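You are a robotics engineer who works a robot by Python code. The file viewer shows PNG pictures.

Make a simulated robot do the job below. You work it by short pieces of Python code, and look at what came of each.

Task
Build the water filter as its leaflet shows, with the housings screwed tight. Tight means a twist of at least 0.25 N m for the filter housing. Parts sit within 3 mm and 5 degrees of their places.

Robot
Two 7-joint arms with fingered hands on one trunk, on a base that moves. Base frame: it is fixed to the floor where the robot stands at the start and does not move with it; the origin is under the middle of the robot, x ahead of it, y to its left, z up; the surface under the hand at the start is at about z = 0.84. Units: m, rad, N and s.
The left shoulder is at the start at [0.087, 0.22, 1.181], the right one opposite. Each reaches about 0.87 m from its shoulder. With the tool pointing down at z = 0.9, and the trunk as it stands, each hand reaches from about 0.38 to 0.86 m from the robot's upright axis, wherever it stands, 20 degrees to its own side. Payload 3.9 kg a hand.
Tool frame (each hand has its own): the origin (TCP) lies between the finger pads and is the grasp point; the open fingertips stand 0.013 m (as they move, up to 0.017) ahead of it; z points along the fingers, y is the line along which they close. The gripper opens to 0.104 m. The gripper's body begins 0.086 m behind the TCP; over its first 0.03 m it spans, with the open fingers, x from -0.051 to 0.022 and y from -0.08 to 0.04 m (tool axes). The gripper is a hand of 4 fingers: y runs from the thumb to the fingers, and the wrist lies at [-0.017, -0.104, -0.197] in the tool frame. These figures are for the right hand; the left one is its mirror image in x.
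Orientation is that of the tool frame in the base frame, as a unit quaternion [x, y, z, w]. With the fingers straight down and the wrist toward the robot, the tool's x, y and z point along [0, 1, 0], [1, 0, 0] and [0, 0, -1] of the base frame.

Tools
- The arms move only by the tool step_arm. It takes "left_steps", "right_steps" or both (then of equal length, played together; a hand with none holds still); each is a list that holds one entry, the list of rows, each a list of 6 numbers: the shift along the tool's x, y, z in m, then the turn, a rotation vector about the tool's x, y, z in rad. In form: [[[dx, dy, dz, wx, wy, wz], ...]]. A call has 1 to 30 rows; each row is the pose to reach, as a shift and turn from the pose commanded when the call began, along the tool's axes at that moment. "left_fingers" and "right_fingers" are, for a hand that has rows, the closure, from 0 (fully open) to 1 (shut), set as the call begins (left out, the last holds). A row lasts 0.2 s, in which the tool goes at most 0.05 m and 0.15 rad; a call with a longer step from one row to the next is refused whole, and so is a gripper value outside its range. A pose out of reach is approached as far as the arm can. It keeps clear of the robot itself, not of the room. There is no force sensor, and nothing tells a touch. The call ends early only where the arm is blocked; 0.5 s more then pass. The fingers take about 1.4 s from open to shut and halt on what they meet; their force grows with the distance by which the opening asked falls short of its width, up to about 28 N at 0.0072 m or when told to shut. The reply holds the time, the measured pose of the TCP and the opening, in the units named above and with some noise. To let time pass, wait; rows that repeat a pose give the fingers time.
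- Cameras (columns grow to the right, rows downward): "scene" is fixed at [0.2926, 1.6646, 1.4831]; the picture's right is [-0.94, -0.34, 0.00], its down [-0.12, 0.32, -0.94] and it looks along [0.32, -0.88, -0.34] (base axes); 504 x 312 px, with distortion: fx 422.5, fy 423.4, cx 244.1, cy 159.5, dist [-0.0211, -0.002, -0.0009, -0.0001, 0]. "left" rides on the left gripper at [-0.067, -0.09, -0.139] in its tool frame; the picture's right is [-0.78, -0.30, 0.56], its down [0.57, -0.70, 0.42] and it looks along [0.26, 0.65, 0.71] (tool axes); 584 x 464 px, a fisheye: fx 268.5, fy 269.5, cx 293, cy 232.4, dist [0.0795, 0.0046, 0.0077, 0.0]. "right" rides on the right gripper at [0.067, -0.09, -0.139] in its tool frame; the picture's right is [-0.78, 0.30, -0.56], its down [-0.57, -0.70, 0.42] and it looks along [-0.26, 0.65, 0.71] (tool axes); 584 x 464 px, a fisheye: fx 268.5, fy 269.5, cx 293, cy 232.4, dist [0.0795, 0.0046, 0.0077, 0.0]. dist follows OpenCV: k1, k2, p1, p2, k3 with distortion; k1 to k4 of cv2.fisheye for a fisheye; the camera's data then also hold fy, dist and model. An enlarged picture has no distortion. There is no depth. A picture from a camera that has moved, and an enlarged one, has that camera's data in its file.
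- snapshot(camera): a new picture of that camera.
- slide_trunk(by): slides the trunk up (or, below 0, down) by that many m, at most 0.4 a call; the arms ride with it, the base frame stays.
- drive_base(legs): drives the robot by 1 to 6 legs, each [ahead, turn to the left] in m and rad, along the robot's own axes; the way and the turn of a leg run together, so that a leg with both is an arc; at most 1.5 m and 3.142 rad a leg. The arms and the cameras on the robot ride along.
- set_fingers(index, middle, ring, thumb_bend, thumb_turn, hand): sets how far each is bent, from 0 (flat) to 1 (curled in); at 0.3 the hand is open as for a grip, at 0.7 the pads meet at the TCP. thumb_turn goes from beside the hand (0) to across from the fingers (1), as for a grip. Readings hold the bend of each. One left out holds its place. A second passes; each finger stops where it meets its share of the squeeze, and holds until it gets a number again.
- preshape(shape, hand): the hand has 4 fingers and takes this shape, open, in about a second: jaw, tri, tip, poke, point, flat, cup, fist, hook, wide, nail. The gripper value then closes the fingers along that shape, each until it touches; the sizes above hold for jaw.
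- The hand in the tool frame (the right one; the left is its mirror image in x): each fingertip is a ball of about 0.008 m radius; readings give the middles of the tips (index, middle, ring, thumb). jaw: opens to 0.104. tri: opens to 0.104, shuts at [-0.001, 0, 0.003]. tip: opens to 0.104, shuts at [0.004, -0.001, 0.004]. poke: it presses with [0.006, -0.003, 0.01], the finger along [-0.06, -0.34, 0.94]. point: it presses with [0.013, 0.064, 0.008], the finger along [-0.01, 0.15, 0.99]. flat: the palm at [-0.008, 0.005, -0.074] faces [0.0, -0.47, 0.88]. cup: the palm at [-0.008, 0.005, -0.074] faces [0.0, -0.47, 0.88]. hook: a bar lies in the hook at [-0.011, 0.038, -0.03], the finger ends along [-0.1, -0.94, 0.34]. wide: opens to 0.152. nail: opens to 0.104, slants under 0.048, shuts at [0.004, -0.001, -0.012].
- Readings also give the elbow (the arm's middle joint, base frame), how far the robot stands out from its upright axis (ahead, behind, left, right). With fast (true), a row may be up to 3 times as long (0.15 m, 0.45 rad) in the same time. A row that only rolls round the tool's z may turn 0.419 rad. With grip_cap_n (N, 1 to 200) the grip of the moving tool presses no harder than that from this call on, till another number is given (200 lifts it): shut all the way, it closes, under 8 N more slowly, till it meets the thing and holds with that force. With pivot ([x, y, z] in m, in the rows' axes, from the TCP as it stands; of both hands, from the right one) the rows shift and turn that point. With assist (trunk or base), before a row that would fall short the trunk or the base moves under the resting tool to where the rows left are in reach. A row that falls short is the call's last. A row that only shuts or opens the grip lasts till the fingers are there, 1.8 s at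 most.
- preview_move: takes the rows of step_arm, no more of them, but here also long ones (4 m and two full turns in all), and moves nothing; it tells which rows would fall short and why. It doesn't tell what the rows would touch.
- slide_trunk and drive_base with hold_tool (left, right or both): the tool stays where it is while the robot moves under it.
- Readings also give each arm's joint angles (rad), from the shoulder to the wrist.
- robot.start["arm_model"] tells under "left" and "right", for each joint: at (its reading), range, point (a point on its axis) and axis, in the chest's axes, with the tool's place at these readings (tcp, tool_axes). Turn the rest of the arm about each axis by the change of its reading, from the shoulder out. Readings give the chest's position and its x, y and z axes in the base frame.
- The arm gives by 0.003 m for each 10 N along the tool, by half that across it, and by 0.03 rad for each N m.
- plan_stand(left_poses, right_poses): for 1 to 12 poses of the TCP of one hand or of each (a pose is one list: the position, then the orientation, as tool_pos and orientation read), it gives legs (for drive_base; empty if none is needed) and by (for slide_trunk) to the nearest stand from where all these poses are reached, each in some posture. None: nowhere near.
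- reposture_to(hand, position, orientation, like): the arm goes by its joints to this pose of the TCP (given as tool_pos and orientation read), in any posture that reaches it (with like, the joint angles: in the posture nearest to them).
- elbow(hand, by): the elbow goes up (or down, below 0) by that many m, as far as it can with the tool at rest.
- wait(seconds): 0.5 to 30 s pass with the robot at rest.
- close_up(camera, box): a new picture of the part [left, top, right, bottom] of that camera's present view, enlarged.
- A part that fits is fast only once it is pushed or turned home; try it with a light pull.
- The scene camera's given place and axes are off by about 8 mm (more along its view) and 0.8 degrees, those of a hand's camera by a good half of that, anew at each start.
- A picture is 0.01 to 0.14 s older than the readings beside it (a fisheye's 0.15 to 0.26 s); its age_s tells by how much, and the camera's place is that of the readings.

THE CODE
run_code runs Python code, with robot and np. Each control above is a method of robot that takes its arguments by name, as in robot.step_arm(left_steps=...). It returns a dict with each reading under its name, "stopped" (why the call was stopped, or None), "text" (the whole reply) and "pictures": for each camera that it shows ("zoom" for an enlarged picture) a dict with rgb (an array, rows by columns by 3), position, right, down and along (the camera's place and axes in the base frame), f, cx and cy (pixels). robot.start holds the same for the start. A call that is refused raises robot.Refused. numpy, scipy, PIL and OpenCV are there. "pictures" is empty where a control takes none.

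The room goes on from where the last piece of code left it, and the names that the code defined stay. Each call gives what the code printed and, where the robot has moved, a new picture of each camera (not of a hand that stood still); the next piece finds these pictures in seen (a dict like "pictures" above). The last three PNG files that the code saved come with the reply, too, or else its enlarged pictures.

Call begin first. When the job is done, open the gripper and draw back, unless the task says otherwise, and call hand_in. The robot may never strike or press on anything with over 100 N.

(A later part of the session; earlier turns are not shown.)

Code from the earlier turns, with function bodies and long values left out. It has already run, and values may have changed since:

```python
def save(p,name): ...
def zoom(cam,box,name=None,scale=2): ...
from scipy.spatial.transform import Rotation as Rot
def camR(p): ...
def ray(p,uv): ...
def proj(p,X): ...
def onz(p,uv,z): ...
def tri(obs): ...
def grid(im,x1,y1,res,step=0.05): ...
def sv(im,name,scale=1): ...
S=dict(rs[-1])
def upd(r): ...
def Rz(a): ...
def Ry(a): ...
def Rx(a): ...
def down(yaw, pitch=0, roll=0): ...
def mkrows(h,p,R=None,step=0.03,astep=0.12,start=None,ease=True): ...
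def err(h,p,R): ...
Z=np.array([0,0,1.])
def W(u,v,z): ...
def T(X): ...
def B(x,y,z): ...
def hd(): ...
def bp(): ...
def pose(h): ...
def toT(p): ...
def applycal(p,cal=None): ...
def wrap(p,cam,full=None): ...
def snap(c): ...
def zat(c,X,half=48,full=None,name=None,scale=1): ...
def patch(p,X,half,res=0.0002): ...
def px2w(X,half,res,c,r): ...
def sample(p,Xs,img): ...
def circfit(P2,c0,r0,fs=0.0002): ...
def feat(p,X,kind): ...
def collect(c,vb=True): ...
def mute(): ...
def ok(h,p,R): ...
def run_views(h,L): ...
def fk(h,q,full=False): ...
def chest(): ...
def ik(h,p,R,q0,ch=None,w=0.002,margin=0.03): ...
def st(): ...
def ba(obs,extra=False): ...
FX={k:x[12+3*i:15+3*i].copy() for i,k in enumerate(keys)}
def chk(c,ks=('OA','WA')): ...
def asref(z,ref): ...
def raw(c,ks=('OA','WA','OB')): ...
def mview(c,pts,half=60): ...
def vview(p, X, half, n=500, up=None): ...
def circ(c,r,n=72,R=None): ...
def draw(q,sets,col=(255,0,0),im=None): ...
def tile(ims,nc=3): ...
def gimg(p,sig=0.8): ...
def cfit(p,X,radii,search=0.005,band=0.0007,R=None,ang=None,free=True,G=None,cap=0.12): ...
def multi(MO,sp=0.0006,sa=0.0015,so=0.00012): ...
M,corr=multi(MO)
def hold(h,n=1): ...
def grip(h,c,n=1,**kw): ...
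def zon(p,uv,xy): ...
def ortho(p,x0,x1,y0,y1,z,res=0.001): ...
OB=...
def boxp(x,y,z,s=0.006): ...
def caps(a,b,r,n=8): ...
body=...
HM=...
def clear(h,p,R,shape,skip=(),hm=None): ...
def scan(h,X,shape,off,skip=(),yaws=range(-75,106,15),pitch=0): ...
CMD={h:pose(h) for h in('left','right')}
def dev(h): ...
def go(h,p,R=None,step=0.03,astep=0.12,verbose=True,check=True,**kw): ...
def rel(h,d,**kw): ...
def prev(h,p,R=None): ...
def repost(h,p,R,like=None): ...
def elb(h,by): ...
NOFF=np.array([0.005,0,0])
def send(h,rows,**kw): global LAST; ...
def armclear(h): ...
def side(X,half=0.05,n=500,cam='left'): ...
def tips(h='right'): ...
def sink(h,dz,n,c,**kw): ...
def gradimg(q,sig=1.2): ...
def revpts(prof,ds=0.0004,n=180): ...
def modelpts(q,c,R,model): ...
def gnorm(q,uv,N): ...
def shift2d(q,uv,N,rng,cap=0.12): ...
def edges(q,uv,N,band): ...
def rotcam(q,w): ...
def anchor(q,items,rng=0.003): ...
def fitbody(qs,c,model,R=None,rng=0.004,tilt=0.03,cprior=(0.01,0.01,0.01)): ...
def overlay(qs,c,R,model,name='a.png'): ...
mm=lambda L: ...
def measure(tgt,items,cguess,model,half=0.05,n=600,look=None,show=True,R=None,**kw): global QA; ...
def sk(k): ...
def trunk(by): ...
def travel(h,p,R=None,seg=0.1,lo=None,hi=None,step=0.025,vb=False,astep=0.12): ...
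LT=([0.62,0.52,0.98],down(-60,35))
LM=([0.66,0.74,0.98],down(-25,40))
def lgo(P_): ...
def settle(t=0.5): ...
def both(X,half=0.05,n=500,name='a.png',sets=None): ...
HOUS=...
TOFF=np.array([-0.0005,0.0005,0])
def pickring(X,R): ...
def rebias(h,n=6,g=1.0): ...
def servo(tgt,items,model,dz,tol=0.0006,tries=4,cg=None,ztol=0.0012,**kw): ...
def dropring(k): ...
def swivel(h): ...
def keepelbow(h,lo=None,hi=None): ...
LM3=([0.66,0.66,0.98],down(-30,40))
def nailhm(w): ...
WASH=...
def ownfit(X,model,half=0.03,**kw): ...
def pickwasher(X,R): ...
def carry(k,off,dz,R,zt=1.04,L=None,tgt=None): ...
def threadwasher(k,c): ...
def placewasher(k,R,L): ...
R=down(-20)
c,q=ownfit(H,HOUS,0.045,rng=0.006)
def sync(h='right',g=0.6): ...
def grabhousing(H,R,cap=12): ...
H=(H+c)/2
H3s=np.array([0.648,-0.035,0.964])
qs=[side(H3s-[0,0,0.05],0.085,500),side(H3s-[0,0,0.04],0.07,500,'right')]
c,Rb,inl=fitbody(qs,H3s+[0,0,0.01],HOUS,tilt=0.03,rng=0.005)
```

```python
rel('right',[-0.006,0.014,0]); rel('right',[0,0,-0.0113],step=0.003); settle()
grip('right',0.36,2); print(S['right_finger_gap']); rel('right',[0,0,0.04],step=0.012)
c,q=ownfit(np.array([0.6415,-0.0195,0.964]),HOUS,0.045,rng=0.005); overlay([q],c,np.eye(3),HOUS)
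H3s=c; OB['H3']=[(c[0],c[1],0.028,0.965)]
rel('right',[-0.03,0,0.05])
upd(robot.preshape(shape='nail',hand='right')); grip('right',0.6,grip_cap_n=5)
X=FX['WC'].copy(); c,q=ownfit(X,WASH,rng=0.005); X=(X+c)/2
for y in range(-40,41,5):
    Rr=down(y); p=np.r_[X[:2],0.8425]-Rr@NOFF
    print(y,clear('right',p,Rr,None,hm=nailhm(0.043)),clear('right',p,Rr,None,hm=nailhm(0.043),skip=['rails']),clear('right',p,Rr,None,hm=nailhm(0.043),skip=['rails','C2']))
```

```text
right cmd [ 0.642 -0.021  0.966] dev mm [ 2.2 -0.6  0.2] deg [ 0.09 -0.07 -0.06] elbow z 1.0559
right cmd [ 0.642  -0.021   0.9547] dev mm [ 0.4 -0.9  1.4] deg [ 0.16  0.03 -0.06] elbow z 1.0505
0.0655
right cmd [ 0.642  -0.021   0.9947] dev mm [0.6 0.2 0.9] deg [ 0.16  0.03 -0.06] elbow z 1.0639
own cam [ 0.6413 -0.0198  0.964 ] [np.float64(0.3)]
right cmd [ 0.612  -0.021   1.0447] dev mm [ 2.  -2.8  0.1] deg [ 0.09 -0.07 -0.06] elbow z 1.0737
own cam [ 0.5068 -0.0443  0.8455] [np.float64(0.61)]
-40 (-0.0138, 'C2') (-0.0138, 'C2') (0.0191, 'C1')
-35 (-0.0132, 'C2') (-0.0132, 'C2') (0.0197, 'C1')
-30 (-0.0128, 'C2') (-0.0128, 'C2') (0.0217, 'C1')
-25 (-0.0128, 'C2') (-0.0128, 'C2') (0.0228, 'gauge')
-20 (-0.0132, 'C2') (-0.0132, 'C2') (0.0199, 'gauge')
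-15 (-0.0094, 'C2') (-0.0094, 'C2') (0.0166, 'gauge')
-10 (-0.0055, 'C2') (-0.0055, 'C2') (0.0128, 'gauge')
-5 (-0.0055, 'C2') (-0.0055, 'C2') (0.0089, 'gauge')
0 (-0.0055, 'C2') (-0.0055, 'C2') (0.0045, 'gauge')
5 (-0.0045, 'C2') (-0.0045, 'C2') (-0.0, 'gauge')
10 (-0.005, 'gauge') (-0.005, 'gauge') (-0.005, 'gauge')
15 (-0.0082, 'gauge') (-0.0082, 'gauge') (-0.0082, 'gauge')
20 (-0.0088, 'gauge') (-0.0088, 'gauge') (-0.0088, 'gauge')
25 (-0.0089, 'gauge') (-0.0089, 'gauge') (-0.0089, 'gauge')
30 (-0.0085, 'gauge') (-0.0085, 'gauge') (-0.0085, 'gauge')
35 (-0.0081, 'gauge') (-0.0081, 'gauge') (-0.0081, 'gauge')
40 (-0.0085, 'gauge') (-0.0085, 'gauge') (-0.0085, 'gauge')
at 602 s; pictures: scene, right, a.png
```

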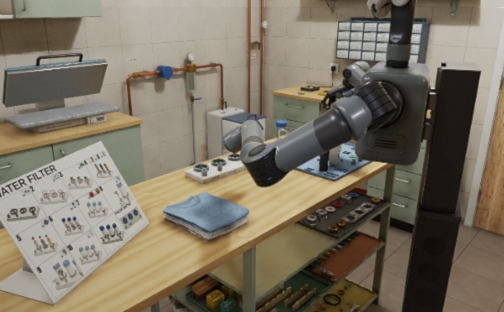

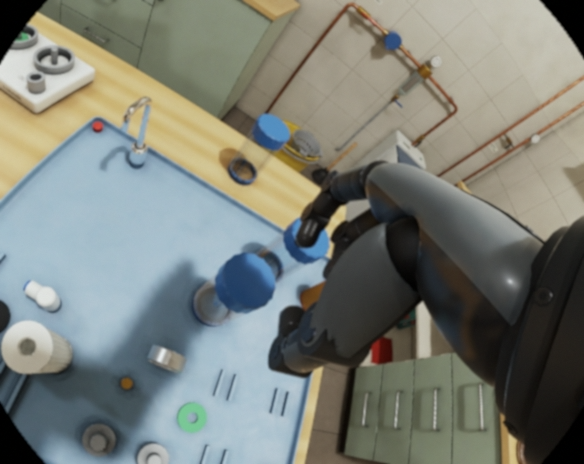

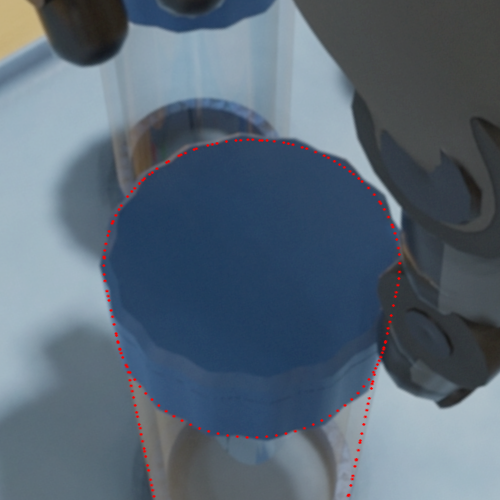

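```python
CP={'C1':np.array([0.4545,0.04]),'C2':np.array([0.4546,-0.0174]),'C3':np.array([0.456,-0.1535])}
for k,v in CP.items(): OB[k]=[(v[0],v[1],0.016,0.859),(v[0],v[1],0.0065,0.87)]
for y in list(range(-110,-44,5))+[-5,0,5]:
    Rr=down(y); p=np.r_[X[:2],0.8425]-Rr@NOFF; q,e,el=ik('right',p,Rr,S['right_joint angles'])
    print(y,clear('right',p,Rr,None,hm=nailhm(0.043)),round(e,3),q.round(1),el)
```

```text
-110 (-0.0033, 'C2') 0.0 [-0.2  0.3  0.5  1.8 -0.3 -1.8  1.7] [0.1983 0.1707 0.9889]
-105 (-0.0037, 'C2') 0.0 [-0.3  0.3  0.5  1.8 -0.3 -1.7  1.6] [0.189  0.1713 0.989 ]
-100 (-0.0037, 'C2') 0.0 [-0.3  0.3  0.5  1.8 -0.3 -1.7  1.5] [0.18   0.1725 0.9892]
-95 (-0.0041, 'C2') 0.0 [-0.3  0.3  0.5  1.8 -0.3 -1.6  1.4] [0.1715 0.1743 0.9894]
-90 (0.0011, 'C2') 0.0 [-0.3  0.2  0.5  1.9 -0.3 -1.6  1.4] [0.1637 0.1768 0.9896]
-85 (0.005, 'C2') 0.0 [-0.3  0.2  0.5  1.9 -0.3 -1.5  1.3] [0.1565 0.1797 0.9897]
-80 (0.0055, 'C2') 0.0 [-0.4  0.2  0.6  1.9 -0.2 -1.4  1.2] [0.1502 0.1831 0.9896]
-75 (0.0048, 'rails') 0.0 [-0.4  0.2  0.6  1.9 -0.2 -1.4  1.1] [0.1447 0.1867 0.9896]
-70 (0.0011, 'rails') 0.0 [-0.4  0.2  0.6  1.9 -0.2 -1.3  1. ] [0.14   0.1901 0.9895]
-65 (-0.0004, 'rails') 0.0 [-0.4  0.1  0.6  1.9 -0.1 -1.3  0.9] [0.1358 0.1928 0.9897]
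-60 (-0.0011, 'rails') 0.0 [-0.4  0.1  0.6  2.  -0.1 -1.3  0.8] [0.1321 0.1943 0.9902]
-55 (-0.0029, 'C2') 0.0 [-0.4  0.1  0.7  2.  -0.  -1.2  0.7] [0.1284 0.1943 0.9912]
-50 (-0.0076, 'C2') 0.0 [-0.4  0.1  0.7  2.   0.  -1.2  0.6] [0.1246 0.1924 0.9928]
-45 (-0.0105, 'C2') 0.0 [-0.4  0.1  0.7  2.   0.1 -1.2  0.5] [0.1206 0.1887 0.9951]
-5 (-0.0041, 'C2') 0.0 [-0.6  0.3  0.8  1.9  0.8 -1.1 -0.3] [0.1018 0.1259 1.0316]
0 (0.001, 'C2') 0.0 [-0.6  0.4  0.8  1.9  0.9 -1.1 -0.4] [0.1047 0.1197 1.0345]
5 (-0.0, 'gauge') 0.0 [-0.6  0.4  0.8  1.9  1.  -1.1 -0.5] [0.1092 0.1145 1.0363]
at 602 s; pictures: none, as the robot has not moved
```

```python
R=down(0); Xg=X+[0,-0.0012,0]
go('right',Xg-R@NOFF+[0,0,0.19],R); go('right',Xg-R@NOFF+[0,0,0.06],R,step=0.02); sync(); print(armclear('right'),swivel('right'))
go('right',Xg-R@NOFF+[0,0,0.03],R,step=0.01); sync()
go('right',Xg-R@NOFF+[0,0,0.016],R,step=0.007); print(armclear('right'),tips()[[0,3]])
c,q=ownfit(X,WASH,0.08); sv(q['rgb'],'a.png',1.6)
```

```text
right cmd [ 0.5076 -0.0506  1.0355] dev mm [2.7 0.5 1. ] deg [0.22 0.13 0.09] elbow z 1.0613
right cmd [ 0.5076 -0.0506  0.9055] dev mm [ 1.   0.5 -0.5] deg [ 0.13  0.19 -0.07] elbow z 1.0313
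(0.1786, 'C2') (np.float64(40.28285357728943), np.float64(0.21954965263598755))
right cmd [ 0.5076 -0.0506  0.8755] dev mm [ 0.1 -1.5 -1.2] deg [0.06 0.1  0.09] elbow z 1.0288
right cmd [ 0.5076 -0.0506  0.8615] dev mm [-1.3 -0.   0.3] deg [ 0.16  0.03 -0.01] elbow z 1.0238
(0.1401, 'C2') [[ 0.5326 -0.04    0.8734]
 [ 0.4757 -0.0504  0.8743]]
own cam [ 0.5071 -0.0446  0.8455] [np.float64(0.73)]
at 607 s; pictures: scene, right, a.png
```

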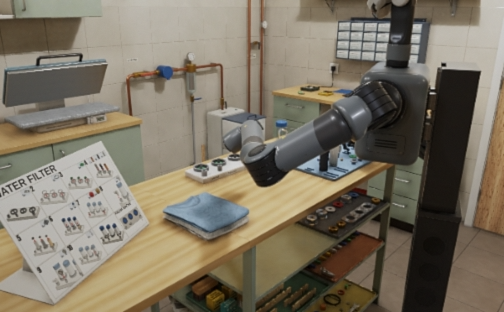

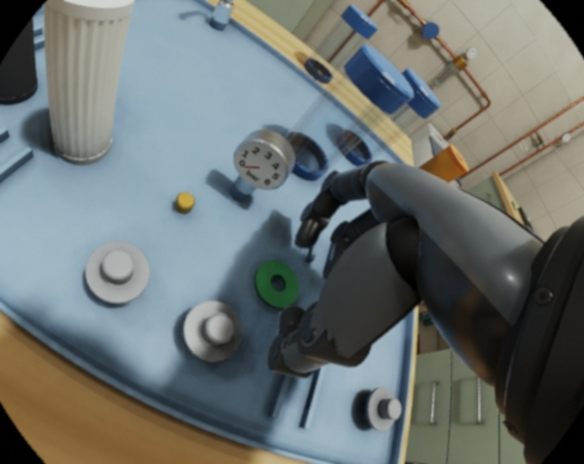

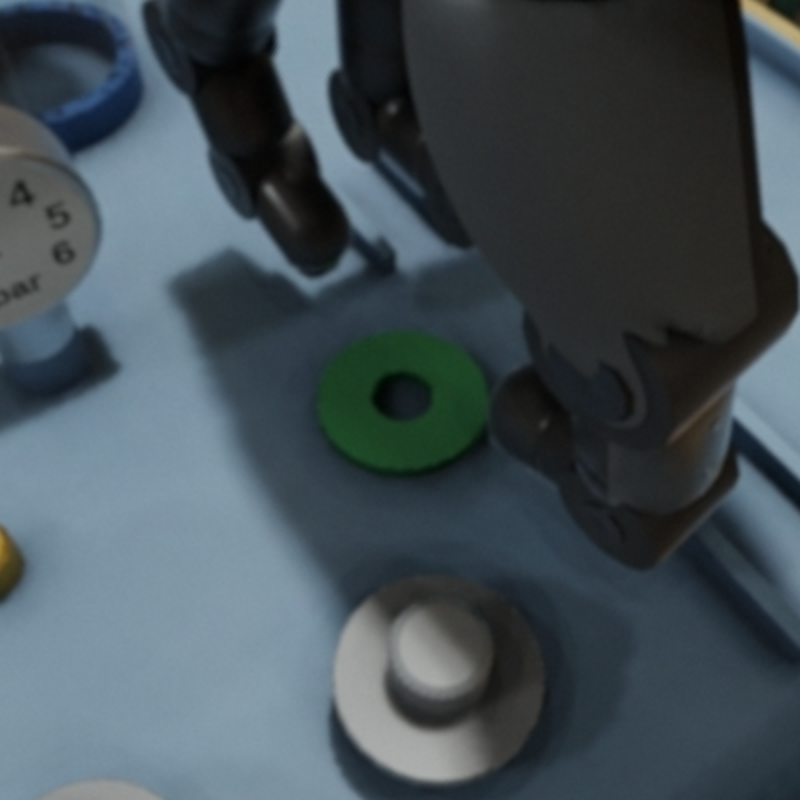

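```python
pickwasher(np.array([0.5075,-0.0452,0.8455]),R)
```

```text
right cmd [ 0.5075 -0.0502  0.848 ] dev mm [0.1 0.9 0.7] deg [0.06 0.1  0.09] elbow z 1.0221
right cmd [ 0.5075 -0.0502  0.8415] dev mm [-0.1  0.8  0.8] deg [ 0.06  0.1  -0.01] elbow z 1.0228
0.0255 [0.4185 1.8193 2.1   ]
right cmd [ 0.5075 -0.0502  0.857 ] dev mm [ 0.8 -0.2  1. ] deg [ 0.06  0.1  -0.01] elbow z 1.0231
0.025 [[0.009, 0.0184, -0.0111], [-0.0113, -0.0014, -0.0558], [-0.0304, -0.0052, -0.0626], [-0.0002, -0.0249, -0.0124]]
at 613 s; pictures: scene, right, a.png
```

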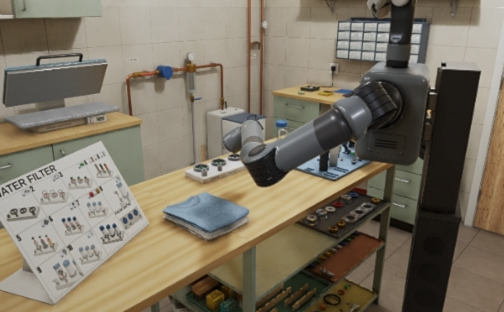

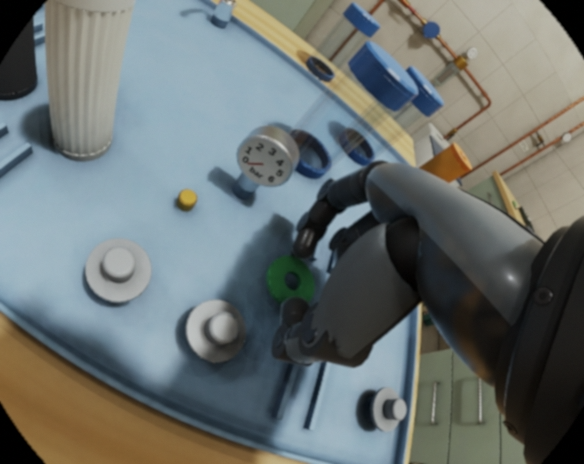

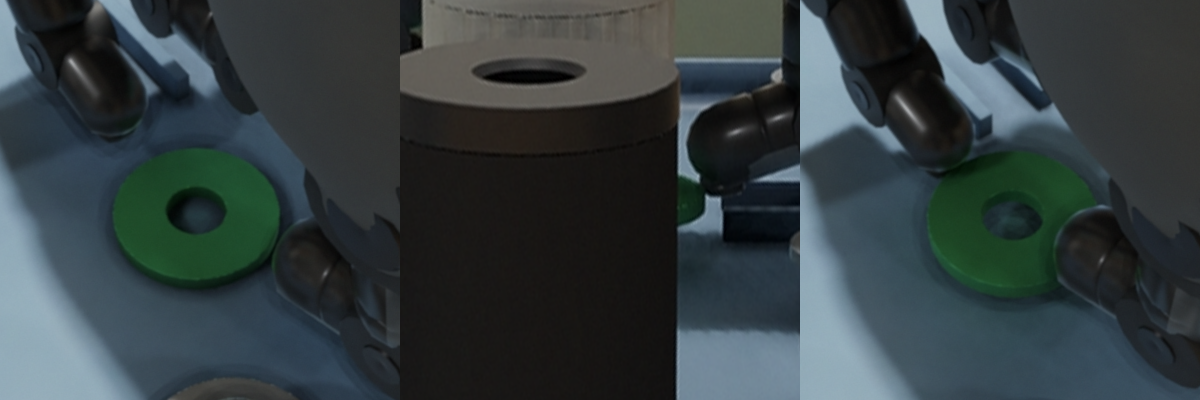

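```python
placewasher('S3',down(5),LM3)
```

```text
right cmd [0.7293 0.2466 1.02  ] dev mm [ 2.  -0.2  4.5] deg [ 0.    0.   -0.04] elbow z 1.0622
right cmd [0.8402 0.395  1.01  ] dev [-0.7  1.4  1. ] [0.06 0.1  0.11] q [ 0.6  0.6 -0.3  1.5  0.4 -1.4  0.6] elbow z 1.0888 gap 0.0249
right cmd [0.8402 0.395  0.9093] dev mm [-1.3  1.1  0.5] deg [0.   0.   0.11] elbow z 1.065
rebias [ 1.18  0.88  1.1   0.    0.   -0.03]
(0.0785, 'black') (np.float64(36.20065046535748), np.float64(0.1585057786653889))
offset mm [-2.61  0.85 30.38] tilt deg [-2.7 -0.3] inl [0.5  0.49] [(array([-0.2,  0.8]), np.float64(0.54)), (array([0.9, 0.2]), np.float64(0.27))]
right cmd [0.8439 0.395  0.8985] dev mm [-1.   0.1 -0. ] deg [0.   0.   0.11] elbow z 1.0636
offset mm [ 1.22 -0.47 18.52] tilt deg [-2.7 -0.4] inl [0.49 0.44] [(array([-0.3,  0.8]), np.float64(0.49)), (array([-0.4,  0.4]), np.float64(0.28))]
offset mm [ 0.14 -0.28 18.21] tilt deg [-2.4  0.2] inl [0.36 0.43] [(array([-0.3,  0.7]), np.float64(0.48)), (array([0.5, 1.8]), np.float64(0.31))]
True
offset mm [ 0.45 -0.2  12.64] tilt deg [-2.4 -0.8] inl [0.47 0.41] [(array([-0.3,  0.8]), np.float64(0.43)), (array([-0.2, -0.2]), np.float64(0.33))]
offset mm [  0.42  -0.3  -11.43] tilt deg [-0.   0.1] inl [0.26 0.71] [(array([-0.2,  0.7]), np.float64(0.6)), (array([ 1.2, -0.2]), np.float64(0.36))]
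at 639 s; pictures: scene, right, left, a.png
```

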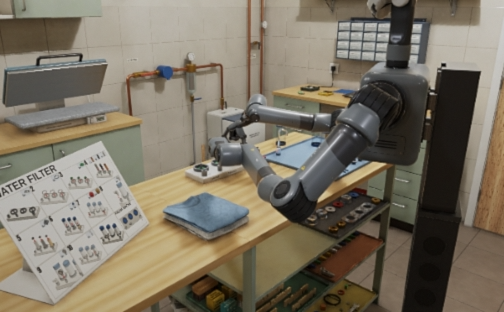

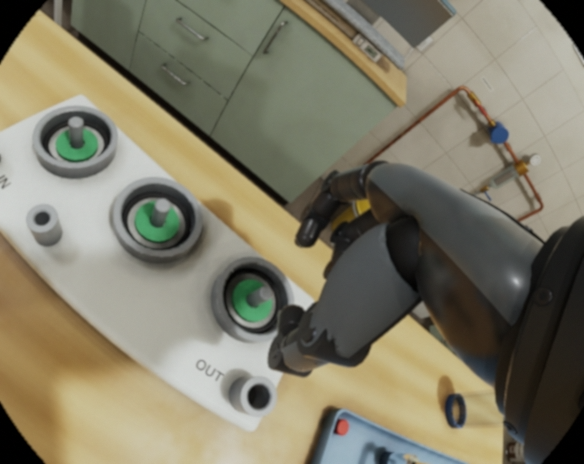

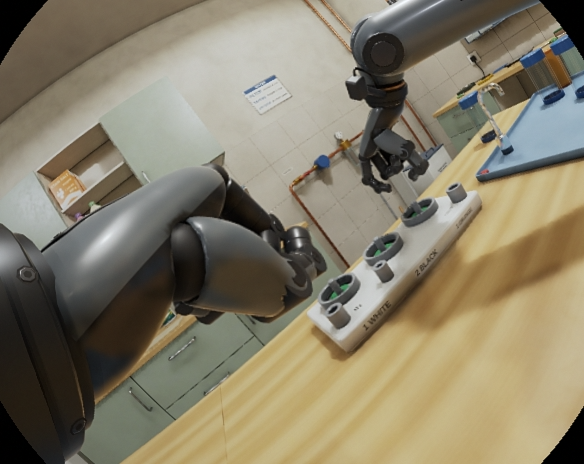

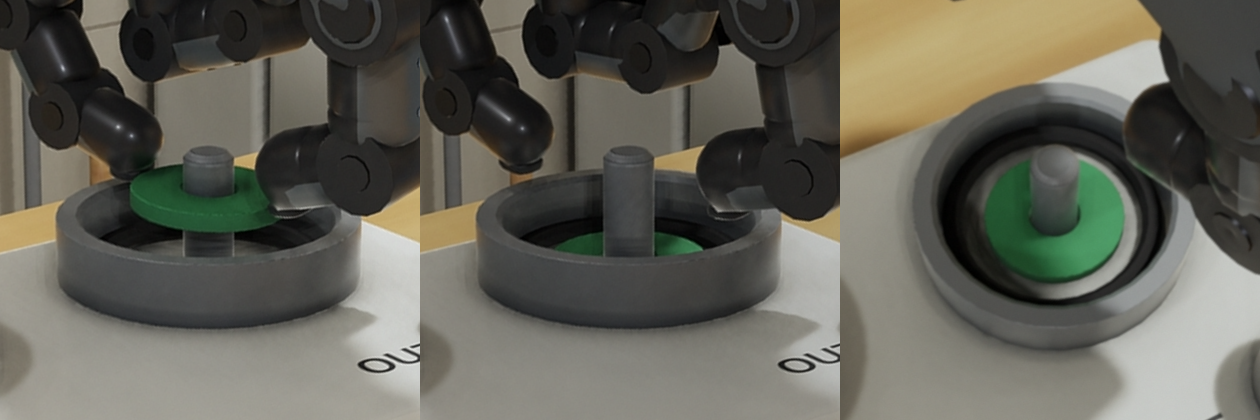

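```python
rel('right',[0,0,0.12],step=0.02)
travel('right',[0.72,0.22,1.06],down(0))
upd(robot.preshape(shape='tri',hand='right')); grip('right',0.35,grip_cap_n=12)
go('left',[0.6,0.62,1.03],down(-45,35),verbose=False); lgo(LT)
CART=dict(prof=mm([(6.2,-2),(7,0),(18.6,0),(19,-0.5),(19,-98),(0,-98)]),creases=mm([(19,0,'near'),(7,0,'all')]))
HM['tri']=np.vstack([body,boxp((-0.051,0.025),(-0.02,0.066),(-0.086,-0.024)),boxp((-0.022,0.022),(0.02,0.062),(-0.03,0.012)),boxp((-0.012,0.02),(-0.062,-0.02),(-0.086,0.012))])
C=np.array([0.719,-0.163,0.942]); R=down(-25)
print([(y,)+clear('right',C-[0,0,0.01],down(y),'tri',skip=['orange']) for y in range(-45,16,10)])
travel('right',C+[0,0,0.11],R); sync(); go('right',C+[0,0,0.03],R); sync(); settle()
qs=[side(C-[0,0,0.04],0.07,500),side(C-[0,0,0.02],0.045,500,'right')]
c,Rb,inl=fitbody(qs,C,CART,tilt=0.0001,rng=0.005); print(c,inl); overlay(qs,c,Rb,CART)
```

```text
right cmd [0.8428 0.3956 1.0423] dev mm [-0.2  0.5  0.9] deg [0.   0.   0.11] elbow z 1.1055
right cmd [0.72 0.22 1.06] dev [-1.7 -0.9  1.9] [-0.1   0.06 -0.01] q [ 0.1  0.8  0.2  2.1  0.6 -1.6  0.5] elbow z 1.0668 gap 0.0416
[(-45, 0.0245, 'H2'), (-35, 0.0315, 'H2'), (-25, 0.0339, 'H2'), (-15, 0.0368, 'H2'), (-5, 0.0373, 'H2'), (5, 0.035, 'H2'), (15, 0.0301, 'H2')]
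right cmd [ 0.719 -0.163  1.052] dev [ 0.2 -0.9 -0.8] [0.08 0.08 0.08] q [ 0.1  1.1  0.6  1.2  0.7 -1.3  0.1] elbow z 1.1381 gap 0.0678
right cmd [ 0.719 -0.163  0.972] dev mm [-1.9 -1.5  0.3] deg [0.24 0.08 0.34] elbow z 1.1092
[ 0.718  -0.1628  0.942 ] [np.float64(0.12), np.float64(0.63)]
at 657 s; pictures: scene, right, left, a.png
```

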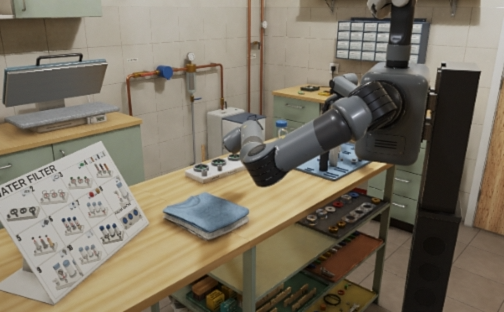

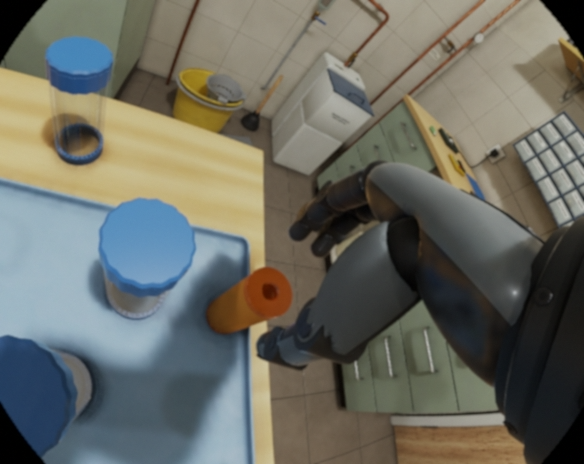

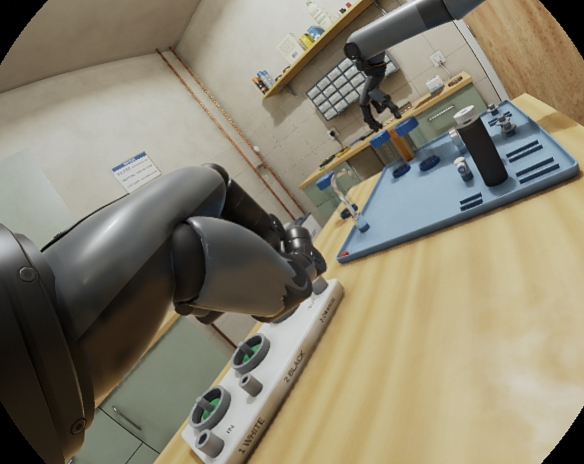

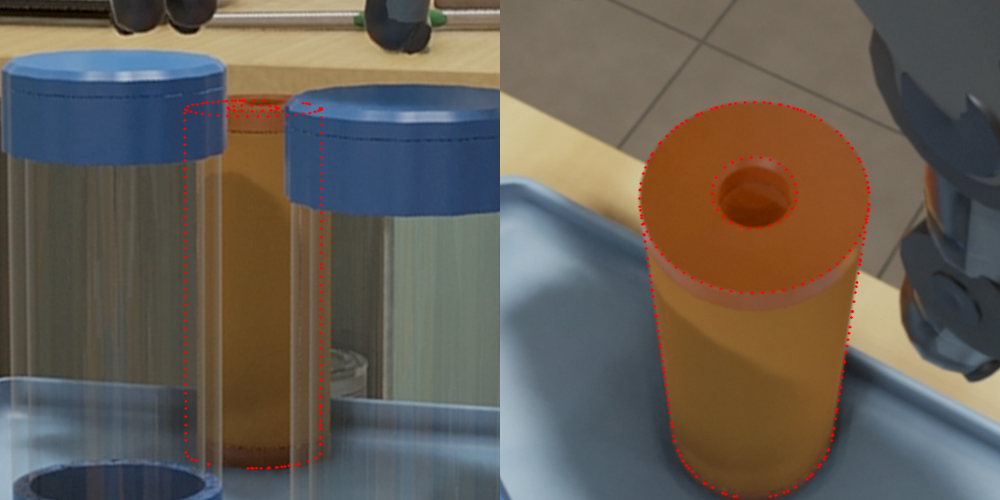

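```python
def grabcart(C,R):
    off=np.array([-0.0004,0.0,0])
    sync(); go('right',np.r_[(C-R@off)[:2],0.952],R,step=0.01,verbose=False); sync()
    go('right',np.r_[(C-R@off)[:2],0.931],R,step=0.01)
    grip('right',0.52); grip('right',1.0,2,grip_cap_n=12); print(S['right_finger_gap'],S['right_fingertips'],dev('right'))
    rel('right',[0,0,0.015],step=0.005,verbose=False)
CARTB=dict(prof=mm([(0,0),(18.5,0),(19,0.5),(19,100),(0,100)]),creases=mm([(19,4,'near'),(19,96,'near')]))
grabcart(np.array([0.7182,-0.1628,0.944]),R)
k='S3'; R=down(12); carry(k,np.array([0,0,0.087]),0.03,R,zt=1.12,L=LM3)
c,Rb=measure(M[k],sk(k),M[k]+[0,0,0.03],CARTB,half=0.085,n=700,look=M[k]+[0,0,0.055])
```

```text
right cmd [ 0.7184 -0.1624  0.931 ] dev mm [-0.6  0.6  0.1] deg [0.08 0.08 0.08] elbow z 1.1025
0.0288 [[0.0094, 0.0219, 0.0039], [-0.0111, 0.0199, 0.0037], [-0.0307, -0.0074, -0.0567], [-0.0005, -0.0251, 0.0034]] (array([-0.3111,  0.4251, -0.2   ]), array([0.0821, 0.08  , 0.0815]))
right cmd [0.8378 0.3993 1.09  ] dev [-0.7 -0.  -0.3] [ 0.05 -0.15  0.22] q [ 0.7  0.7 -0.3  1.5  0.6 -1.5  0.5] elbow z 1.1281 gap 0.0266
right cmd [0.8378 0.3993 0.9983] dev mm [-1.5  1.1 -0.5] deg [ 0.05 -0.15  0.05] elbow z 1.096
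rebias [ 0.06  0.28  0.25  0.05 -0.15  0.08]
(0.1019, 'black') (np.float64(39.47341055706659), np.float64(0.17817137954783135))
offset mm [-3.29 -0.33 28.77] tilt deg [ 0.6 -0.3] inl [0.46 0.18] [(array([0.3, 0.8]), np.float64(0.5)), (array([0.3, 0.3]), np.float64(0.33))]
at 679 s; pictures: scene, right, left, a.png
```

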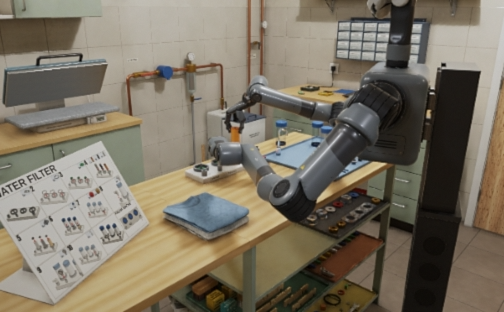

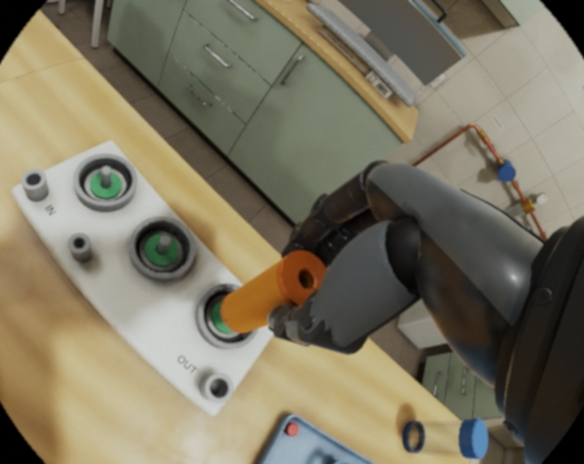

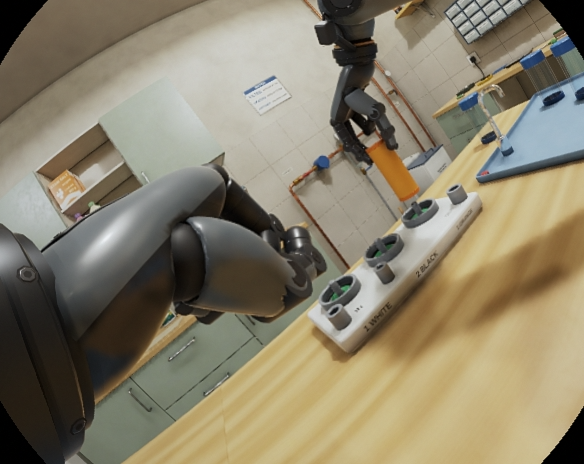

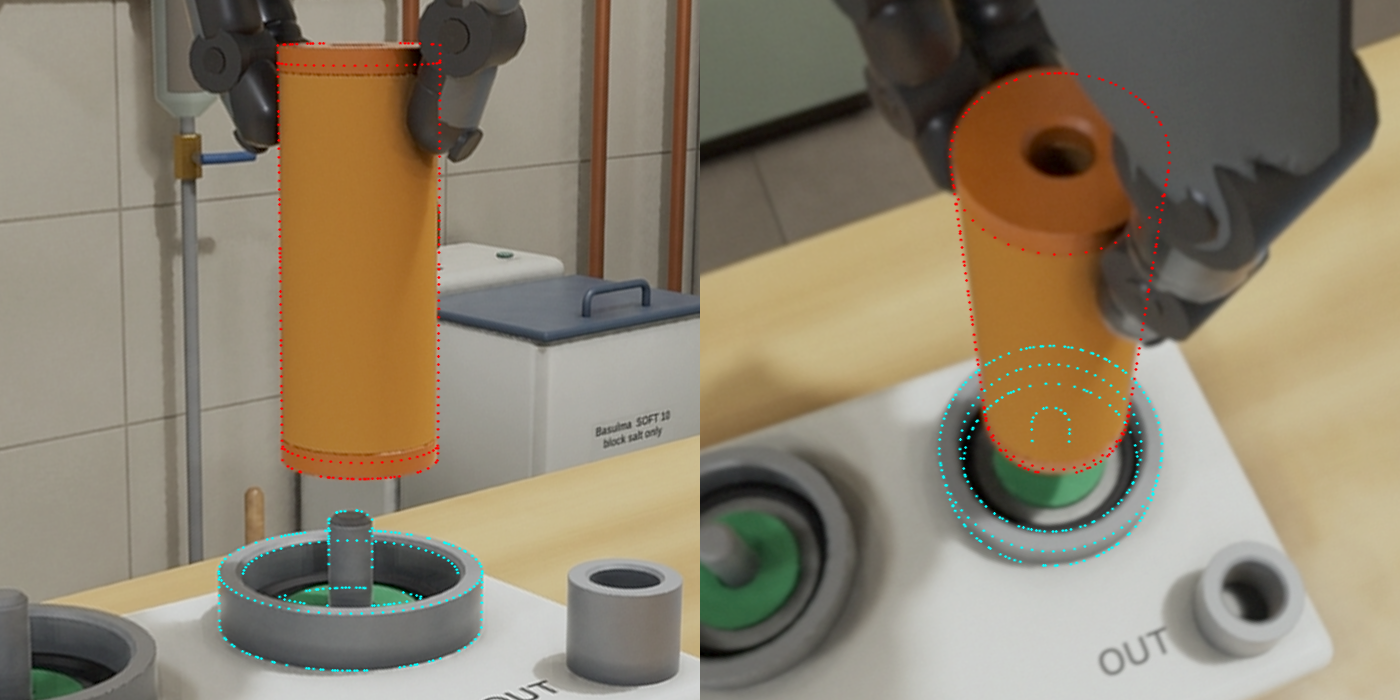

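```python
CARTB=dict(prof=mm([(0,0),(18.6,0),(19,0.4),(19,100),(0,100)]),creases=mm([(19,6,'near'),(19,94,'near'),(19,100,'near')]))
def untilt(c,Rb,thr=0.8):
    ax=Rb[:,2]; w=np.cross(ax,Z)
    if np.degrees(np.linalg.norm(w))<thr: return Rb
    Q=Rot.from_rotvec(w).as_matrix(); p,R=CMD['right']
    go('right',c+Q@(p-c),Q@R,verbose=False); return Q@Rb
def cm(k,dz,**kw): return dict(half=0.075,n=700,look=M[k]+[0,0,dz+0.03],**kw)
def putcart(k,c,Rb):
    Rb=untilt(c,Rb)
    rel('right',M[k]+[0,0,0.018]-c,step=0.006)
    c,Rb,good=servo(M[k],sk(k),CARTB,0.0175,tol=0.0007,tries=5,R=Rb,**cm(k,0.018,rng=0.0025)); print(good)
    if not good: return
    e=M[k]-c; rel('right',[e[0]*0.5,e[1]*0.5,0.007+e[2]],step=0.002)
    c,Rb=measure(M[k],sk(k),M[k]+[0,0,0.007],CARTB,R=Rb,**cm(k,0.007,rng=0.003))
    if np.hypot(*(c-M[k])[:2])>0.002 or c[2]-M[k][2]>0.0105: print('not on the post'); return
    e=M[k]-c; rel('right',[e[0]*0.5,e[1]*0.5,-0.005+e[2]],step=0.003)
    rel('right',[0,0,-0.006],step=0.002)
    c,Rb=measure(M[k],sk(k),M[k]+[0,0,-0.01],dict(CARTB,zlo=0.017),R=Rb,half=0.075,n=700,look=M[k]+[0,0,0.04],rng=0.003)
    return c
c=putcart('S3',c,Rb)
```

```text
right cmd [0.8411 0.3999 0.9878] dev mm [ 0.8 -1.   0.4] deg [ 0.05 -0.15  0.05] elbow z 1.0926
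offset mm [ 1.21 -0.   18.42] tilt deg [ 0.8 -0.4] inl [0.56 0.26] [(array([0.2, 0.7]), np.float64(0.48)), (array([-0.3,  0.5]), np.float64(0.33))]
offset mm [ 0.56  0.03 17.59] tilt deg [ 0.3 -0.3] inl [0.51 0.29] [(array([0.2, 0.7]), np.float64(0.46)), (array([ 0.8, -0.3]), np.float64(0.36))]
True
right cmd [0.84   0.3999 0.9765] dev mm [-0.5  1.  -0.1] deg [-0.   -0.26  0.05] elbow z 1.0895
offset mm [-0.55  0.4   7.05] tilt deg [0.4 0.1] inl [0.39 0.32] [(array([0.2, 1.1]), np.float64(0.36)), (array([-0.2,  1. ]), np.float64(0.33))]
right cmd [0.8403 0.3997 0.9645] dev mm [-1.3 -0.1  0. ] deg [ 0.05 -0.15  0.05] elbow z 1.0842
right cmd [0.8403 0.3997 0.9585] dev mm [-0.   0.1  1. ] deg [-0.   -0.26  0.05] elbow z 1.0853
offset mm [  1.    -1.18 -10.01] tilt deg [-0.5  0.8] inl [0.56 0.22] [(array([0.2, 1.1]), np.float64(0.36)), (array([0.8, 0.8]), np.float64(0.33))]
at 686 s; pictures: scene, right, a.png
```

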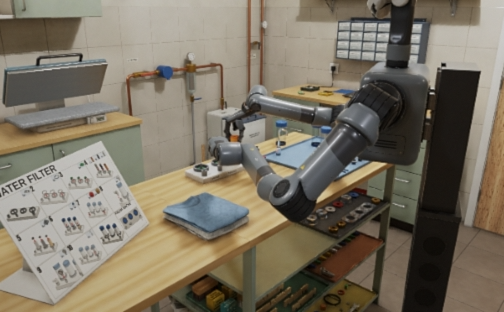

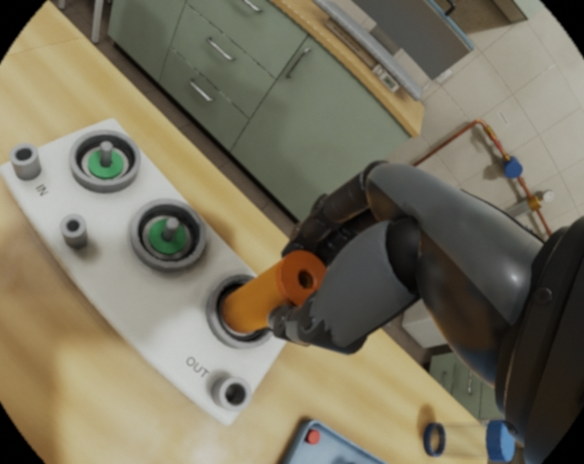

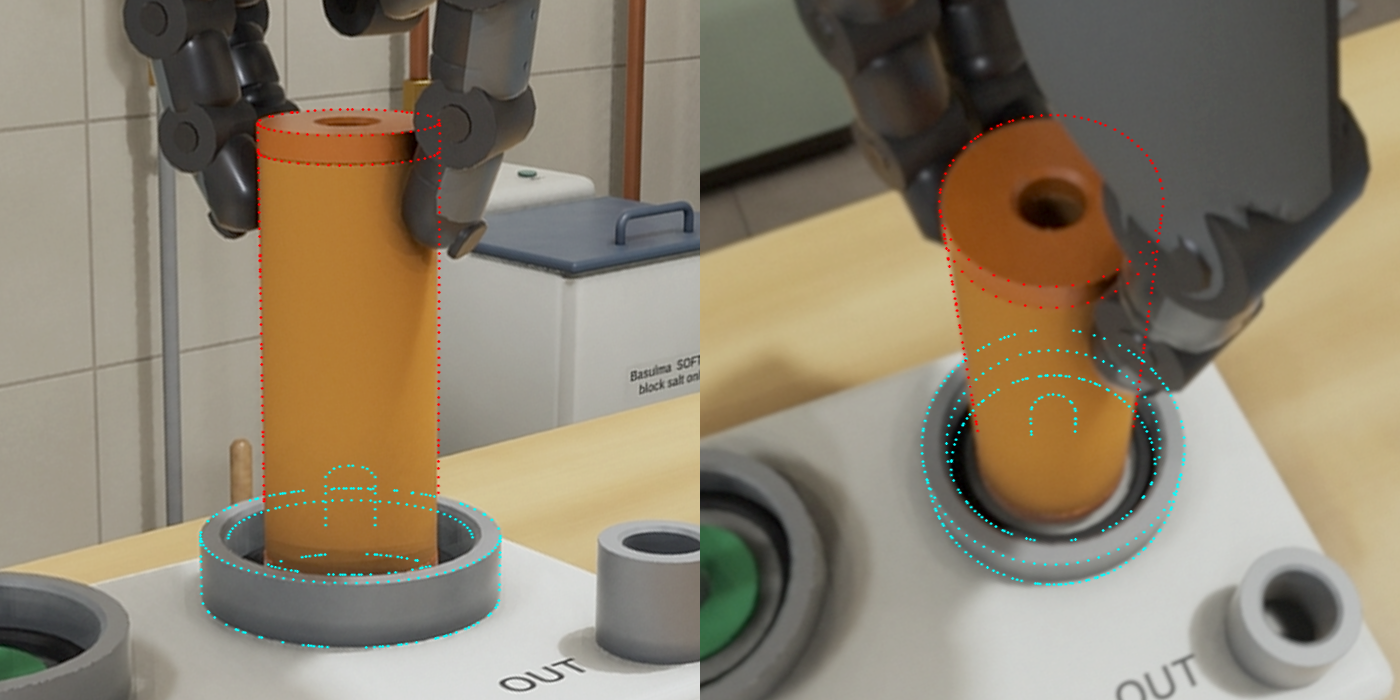

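```python
def mseat(k,dz=-0.01,show=True): return measure(M[k],sk(k),M[k]+[0,0,dz],dict(CARTB,zlo=0.017),half=0.075,n=600,look=M[k]+[0,0,0.04],rng=0.003,show=show)
def finishcart(k):
    rel('right',[0,0,-0.004],step=0.002); mseat(k,show=False); print(dev('right'))
    rel('right',[0,0,0.003],verbose=False)
    grip('right',0.42,2); rel('right',[0,0,0.045],step=0.01,verbose=False); c,Rb=mseat(k)
    OB[k]=[(M[k][0],M[k][1],0.033,0.8813),(M[k][0],M[k][1],0.019,0.972)]
finishcart('S3'); OB.pop('orange')
```

```text
right cmd [0.8403 0.3997 0.9545] dev mm [-0.8  1.3  4.7] deg [ 0.15 -0.21 -0.02] elbow z 1.0853
offset mm [  1.53  -0.89 -10.5 ] tilt deg [-0.4  0.4] inl [0.53 0.34] [(array([-1. , -0.3]), np.float64(0.47)), (array([0. , 0.3]), np.float64(0.33))]
(array([-0.8351,  1.2581,  4.7023]), array([ 0.1512, -0.2067, -0.0179]))
offset mm [  0.47  -0.25 -10.36] tilt deg [-0.3  0.3] inl [0.68 0.33] [(array([-1. , -0.3]), np.float64(0.44)), (array([ 1.2, -0.3]), np.float64(0.34))]
at 691 s; pictures: scene, right, a.png
```

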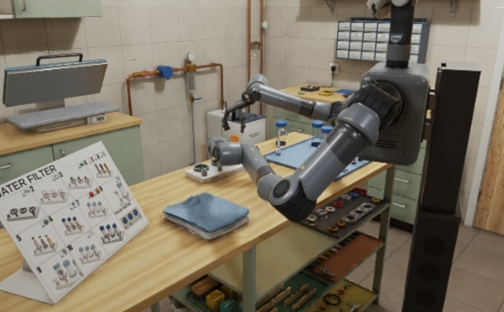

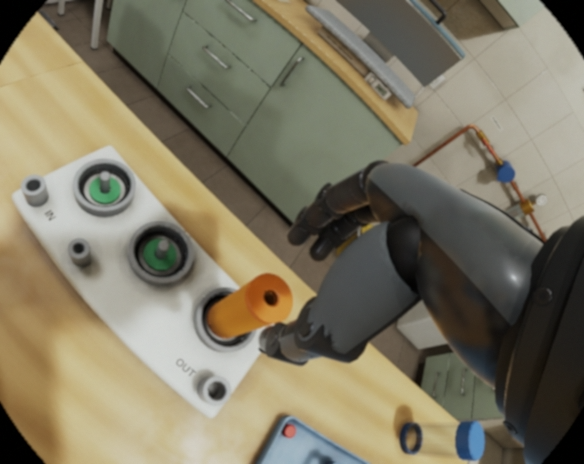

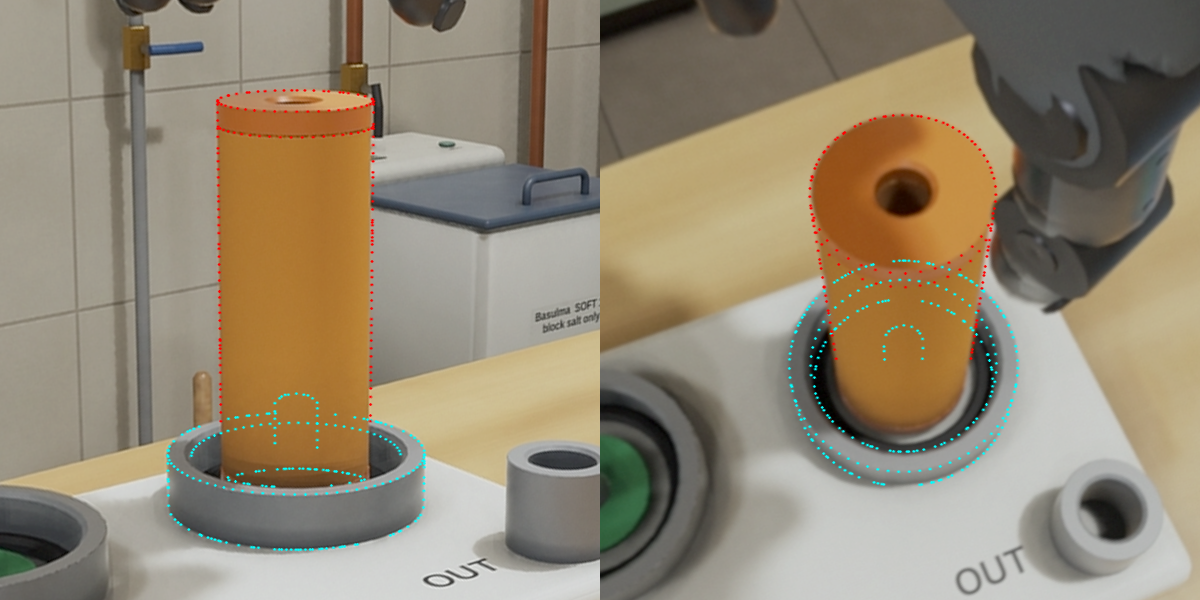

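```python
rel('right',[0,0,0.05],step=0.02)
for nm,C in(('black',[0.511,0.186,0.931]),('white',[0.511,0.118,0.931])):
    for y in range(-30,61,15):
        out=[]
        for dz in(0,0.1):
            q,e,el=ik('right',np.array(C)+[0,0,dz],down(y),[-0.3,0.9,0.3,2.2,0.8,-1.4,0.5]); out+= [round(e,3),q.round(1)]
        print(nm,y,clear('right',C,down(y),'tri',skip=[nm]),*out)
mute()
```

```text
right cmd [0.8403 0.3997 1.0525] dev mm [1.5 0.9 1.5] deg [ 0.1  -0.05 -0.02] elbow z 1.1151
black -30 (0.013, 'white') 0.0 [-0.5 -0.   0.1  2.5 -0.3 -1.5  0.6] 0.026 [ 0.3 -0.4  0.6  2.5 -0.7 -1.8 -0.1]
black -15 (0.013, 'white') 0.007 [-0.3 -0.4  0.4  2.5 -0.2 -1.4 -0.1] 0.032 [ 0.5 -0.4  0.8  2.5 -0.5 -1.9 -0.5]
black 0 (0.013, 'white') 0.01 [-0.2 -0.4  0.6  2.5  0.  -1.6 -0.4] 0.001 [ 1.8 -0.2  2.   2.5 -0.9 -1.5 -1.6]
black 15 (0.013, 'white') 0.003 [-0.  -0.4  0.8  2.5  0.2 -1.7 -0.7] 0.044 [-1.1  1.1  0.8  2.5  1.2 -0.9  0.4]
black 30 (0.013, 'white') 0.0 [-0.8  0.6  0.4  2.5  0.9 -1.1 -0.1] 0.025 [-1.1  1.1  0.9  2.5  1.4 -0.9  0. ]
black 45 (0.0159, 'white') 0.0 [-0.7  0.6  0.5  2.4  1.2 -1.2 -0.5] 0.004 [-1.1  1.1  0.9  2.5  1.6 -1.  -0.3]
black 60 (0.0032, 'white') 0.0 [-0.6  0.6  0.6  2.3  1.3 -1.4 -0.7] 0.0 [-0.5  0.6  0.8  2.4  1.5 -1.7 -0.6]
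white -30 (0.0199, 'black') 0.0 [-0.8  0.5  0.3  2.5  0.1 -1.3  0.9] 0.006 [ 0.7 -0.4  1.2  2.5 -0.6 -1.7 -0.5]
white -15 (0.0253, 'black') 0.0 [-0.8  0.5  0.4  2.5  0.3 -1.2  0.6] 0.001 [ 0.9 -0.3  1.4  2.5 -0.5 -1.8 -0.9]
white 0 (0.0274, 'black') 0.0 [-0.8  0.5  0.5  2.5  0.6 -1.1  0.3] 0.017 [ 0.1 -0.   0.9  2.5  0.2 -2.  -0.4]
white 15 (0.0247, 'black') 0.0 [-0.8  0.6  0.5  2.4  0.9 -1.1 -0. ] 0.011 [-1.1  0.9  0.9  2.5  1.3 -1.   0.2]
white 30 (0.0179, 'black') 0.0 [-0.8  0.6  0.6  2.3  1.1 -1.2 -0.4] 0.0 [-0.6  0.6  0.9  2.5  1.3 -1.5 -0.3]
white 45 (0.0072, 'black') 0.0 [-0.7  0.6  0.7  2.3  1.3 -1.3 -0.7] 0.0 [-0.6  0.6  0.9  2.4  1.4 -1.6 -0.5]
white 60 (-0.0067, 'black') 0.0 [-0.6  0.6  0.7  2.2  1.4 -1.5 -0.9] 0.0 [-0.5  0.6  0.9  2.3  1.5 -1.8 -0.7]
at 692 s; pictures: scene, right, m.png
```

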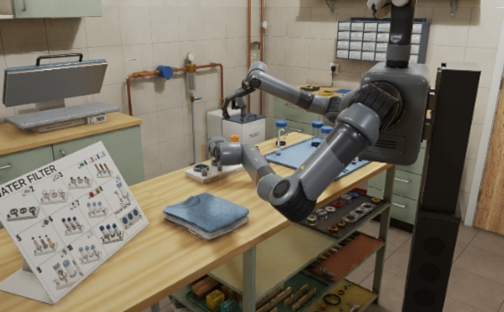

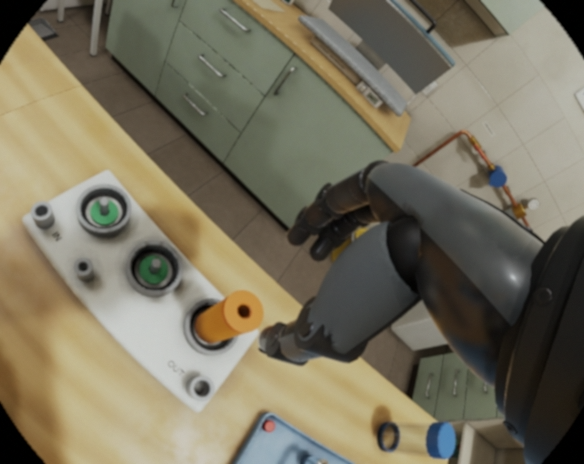

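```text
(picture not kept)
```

```python
travel('right',[0.7,0.27,1.04],down(20))
trunk(0.09); grip('right',0.42)
print(prev('left',*LM)[:200])
go('left',[0.62,0.68,1.04],down(-45,35)); print(T(S['left_elbow']))
C=np.array([0.511,0.186,0.944]); R=down(35)
travel('right',C+[0.06,0,0.07],R,vb=True); travel('right',C+[0,0,0.035],R,vb=True); sync()
CART=dict(prof=mm([(6.2,-2),(7,0),(18.6,0),(19,-0.5),(19,-100),(0,-100)]),creases=mm([(19,0,'near'),(7,0,'all')]))
c,q=ownfit(C,CART,0.045,rng=0.005); overlay([q],c,np.eye(3),CART); print(swivel('right'))
```

```text
right cmd [0.7  0.27 1.04] dev [0.2 0.1 0.5] [ 0.01 -0.26  0.1 ] q [ 0.1  0.9  0.2  2.1  0.8 -1.5  0.3] elbow z 1.074 gap 0.0612
left (array([-0.5474, -0.331 , -0.4   ]), array([-0.0355,  0.2056, -0.2186]))
right (array([1.2209, 0.4416, 0.3   ]), array([-0.0452, -0.1053, -0.0646]))
chest 1.2587 1.3475
every row is in reach
left fingertips at the last pose, as now bent (base frame): [[0.867, 0.44, 1.021], [0.881, 0.454, 1.02], [0.891, 0.47, 1.022], [0.884, 0.401, 1.006]]
left cmd [0.62 0.68 1.04] dev mm [-0.6  1.1  0.9] deg [-0.16 -0.32  0.19] elbow z 1.334
[0.2203 0.9533 1.334 ]
[0.237  0.0663 1.1462] [-0.272, 0.771, 0.314, 2.243, 0.869, -1.337, 0.079] (0.2229, 'white')
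[0.1502 0.0693 1.1499] [-0.55, 0.66, 0.415, 2.288, 0.991, -1.201, -0.244] (0.2044, 'white')
right cmd [0.571 0.186 1.014] dev [0.4 0.8 0.5] [ 0.3  -0.2  -0.05] q [-0.6  0.7  0.4  2.3  1.  -1.2 -0.2] elbow z 1.1499 gap 0.0612
[0.0864 0.086  1.1593] [-0.745, 0.536, 0.386, 2.384, 0.937, -1.101, -0.335] (0.1814, 'white')
right cmd [0.511 0.186 0.979] dev [1.9 0.8 1.6] [ 0.24 -0.42 -0.05] q [-0.7  0.5  0.4  2.4  0.9 -1.1 -0.3] elbow z 1.1593 gap 0.0612
own cam [0.5048 0.183  0.944 ] [np.float64(0.08)]
(np.float64(54.72155026536775), np.float64(0.23092353291676676))
at 702 s; pictures: scene, right, left, a.png
```

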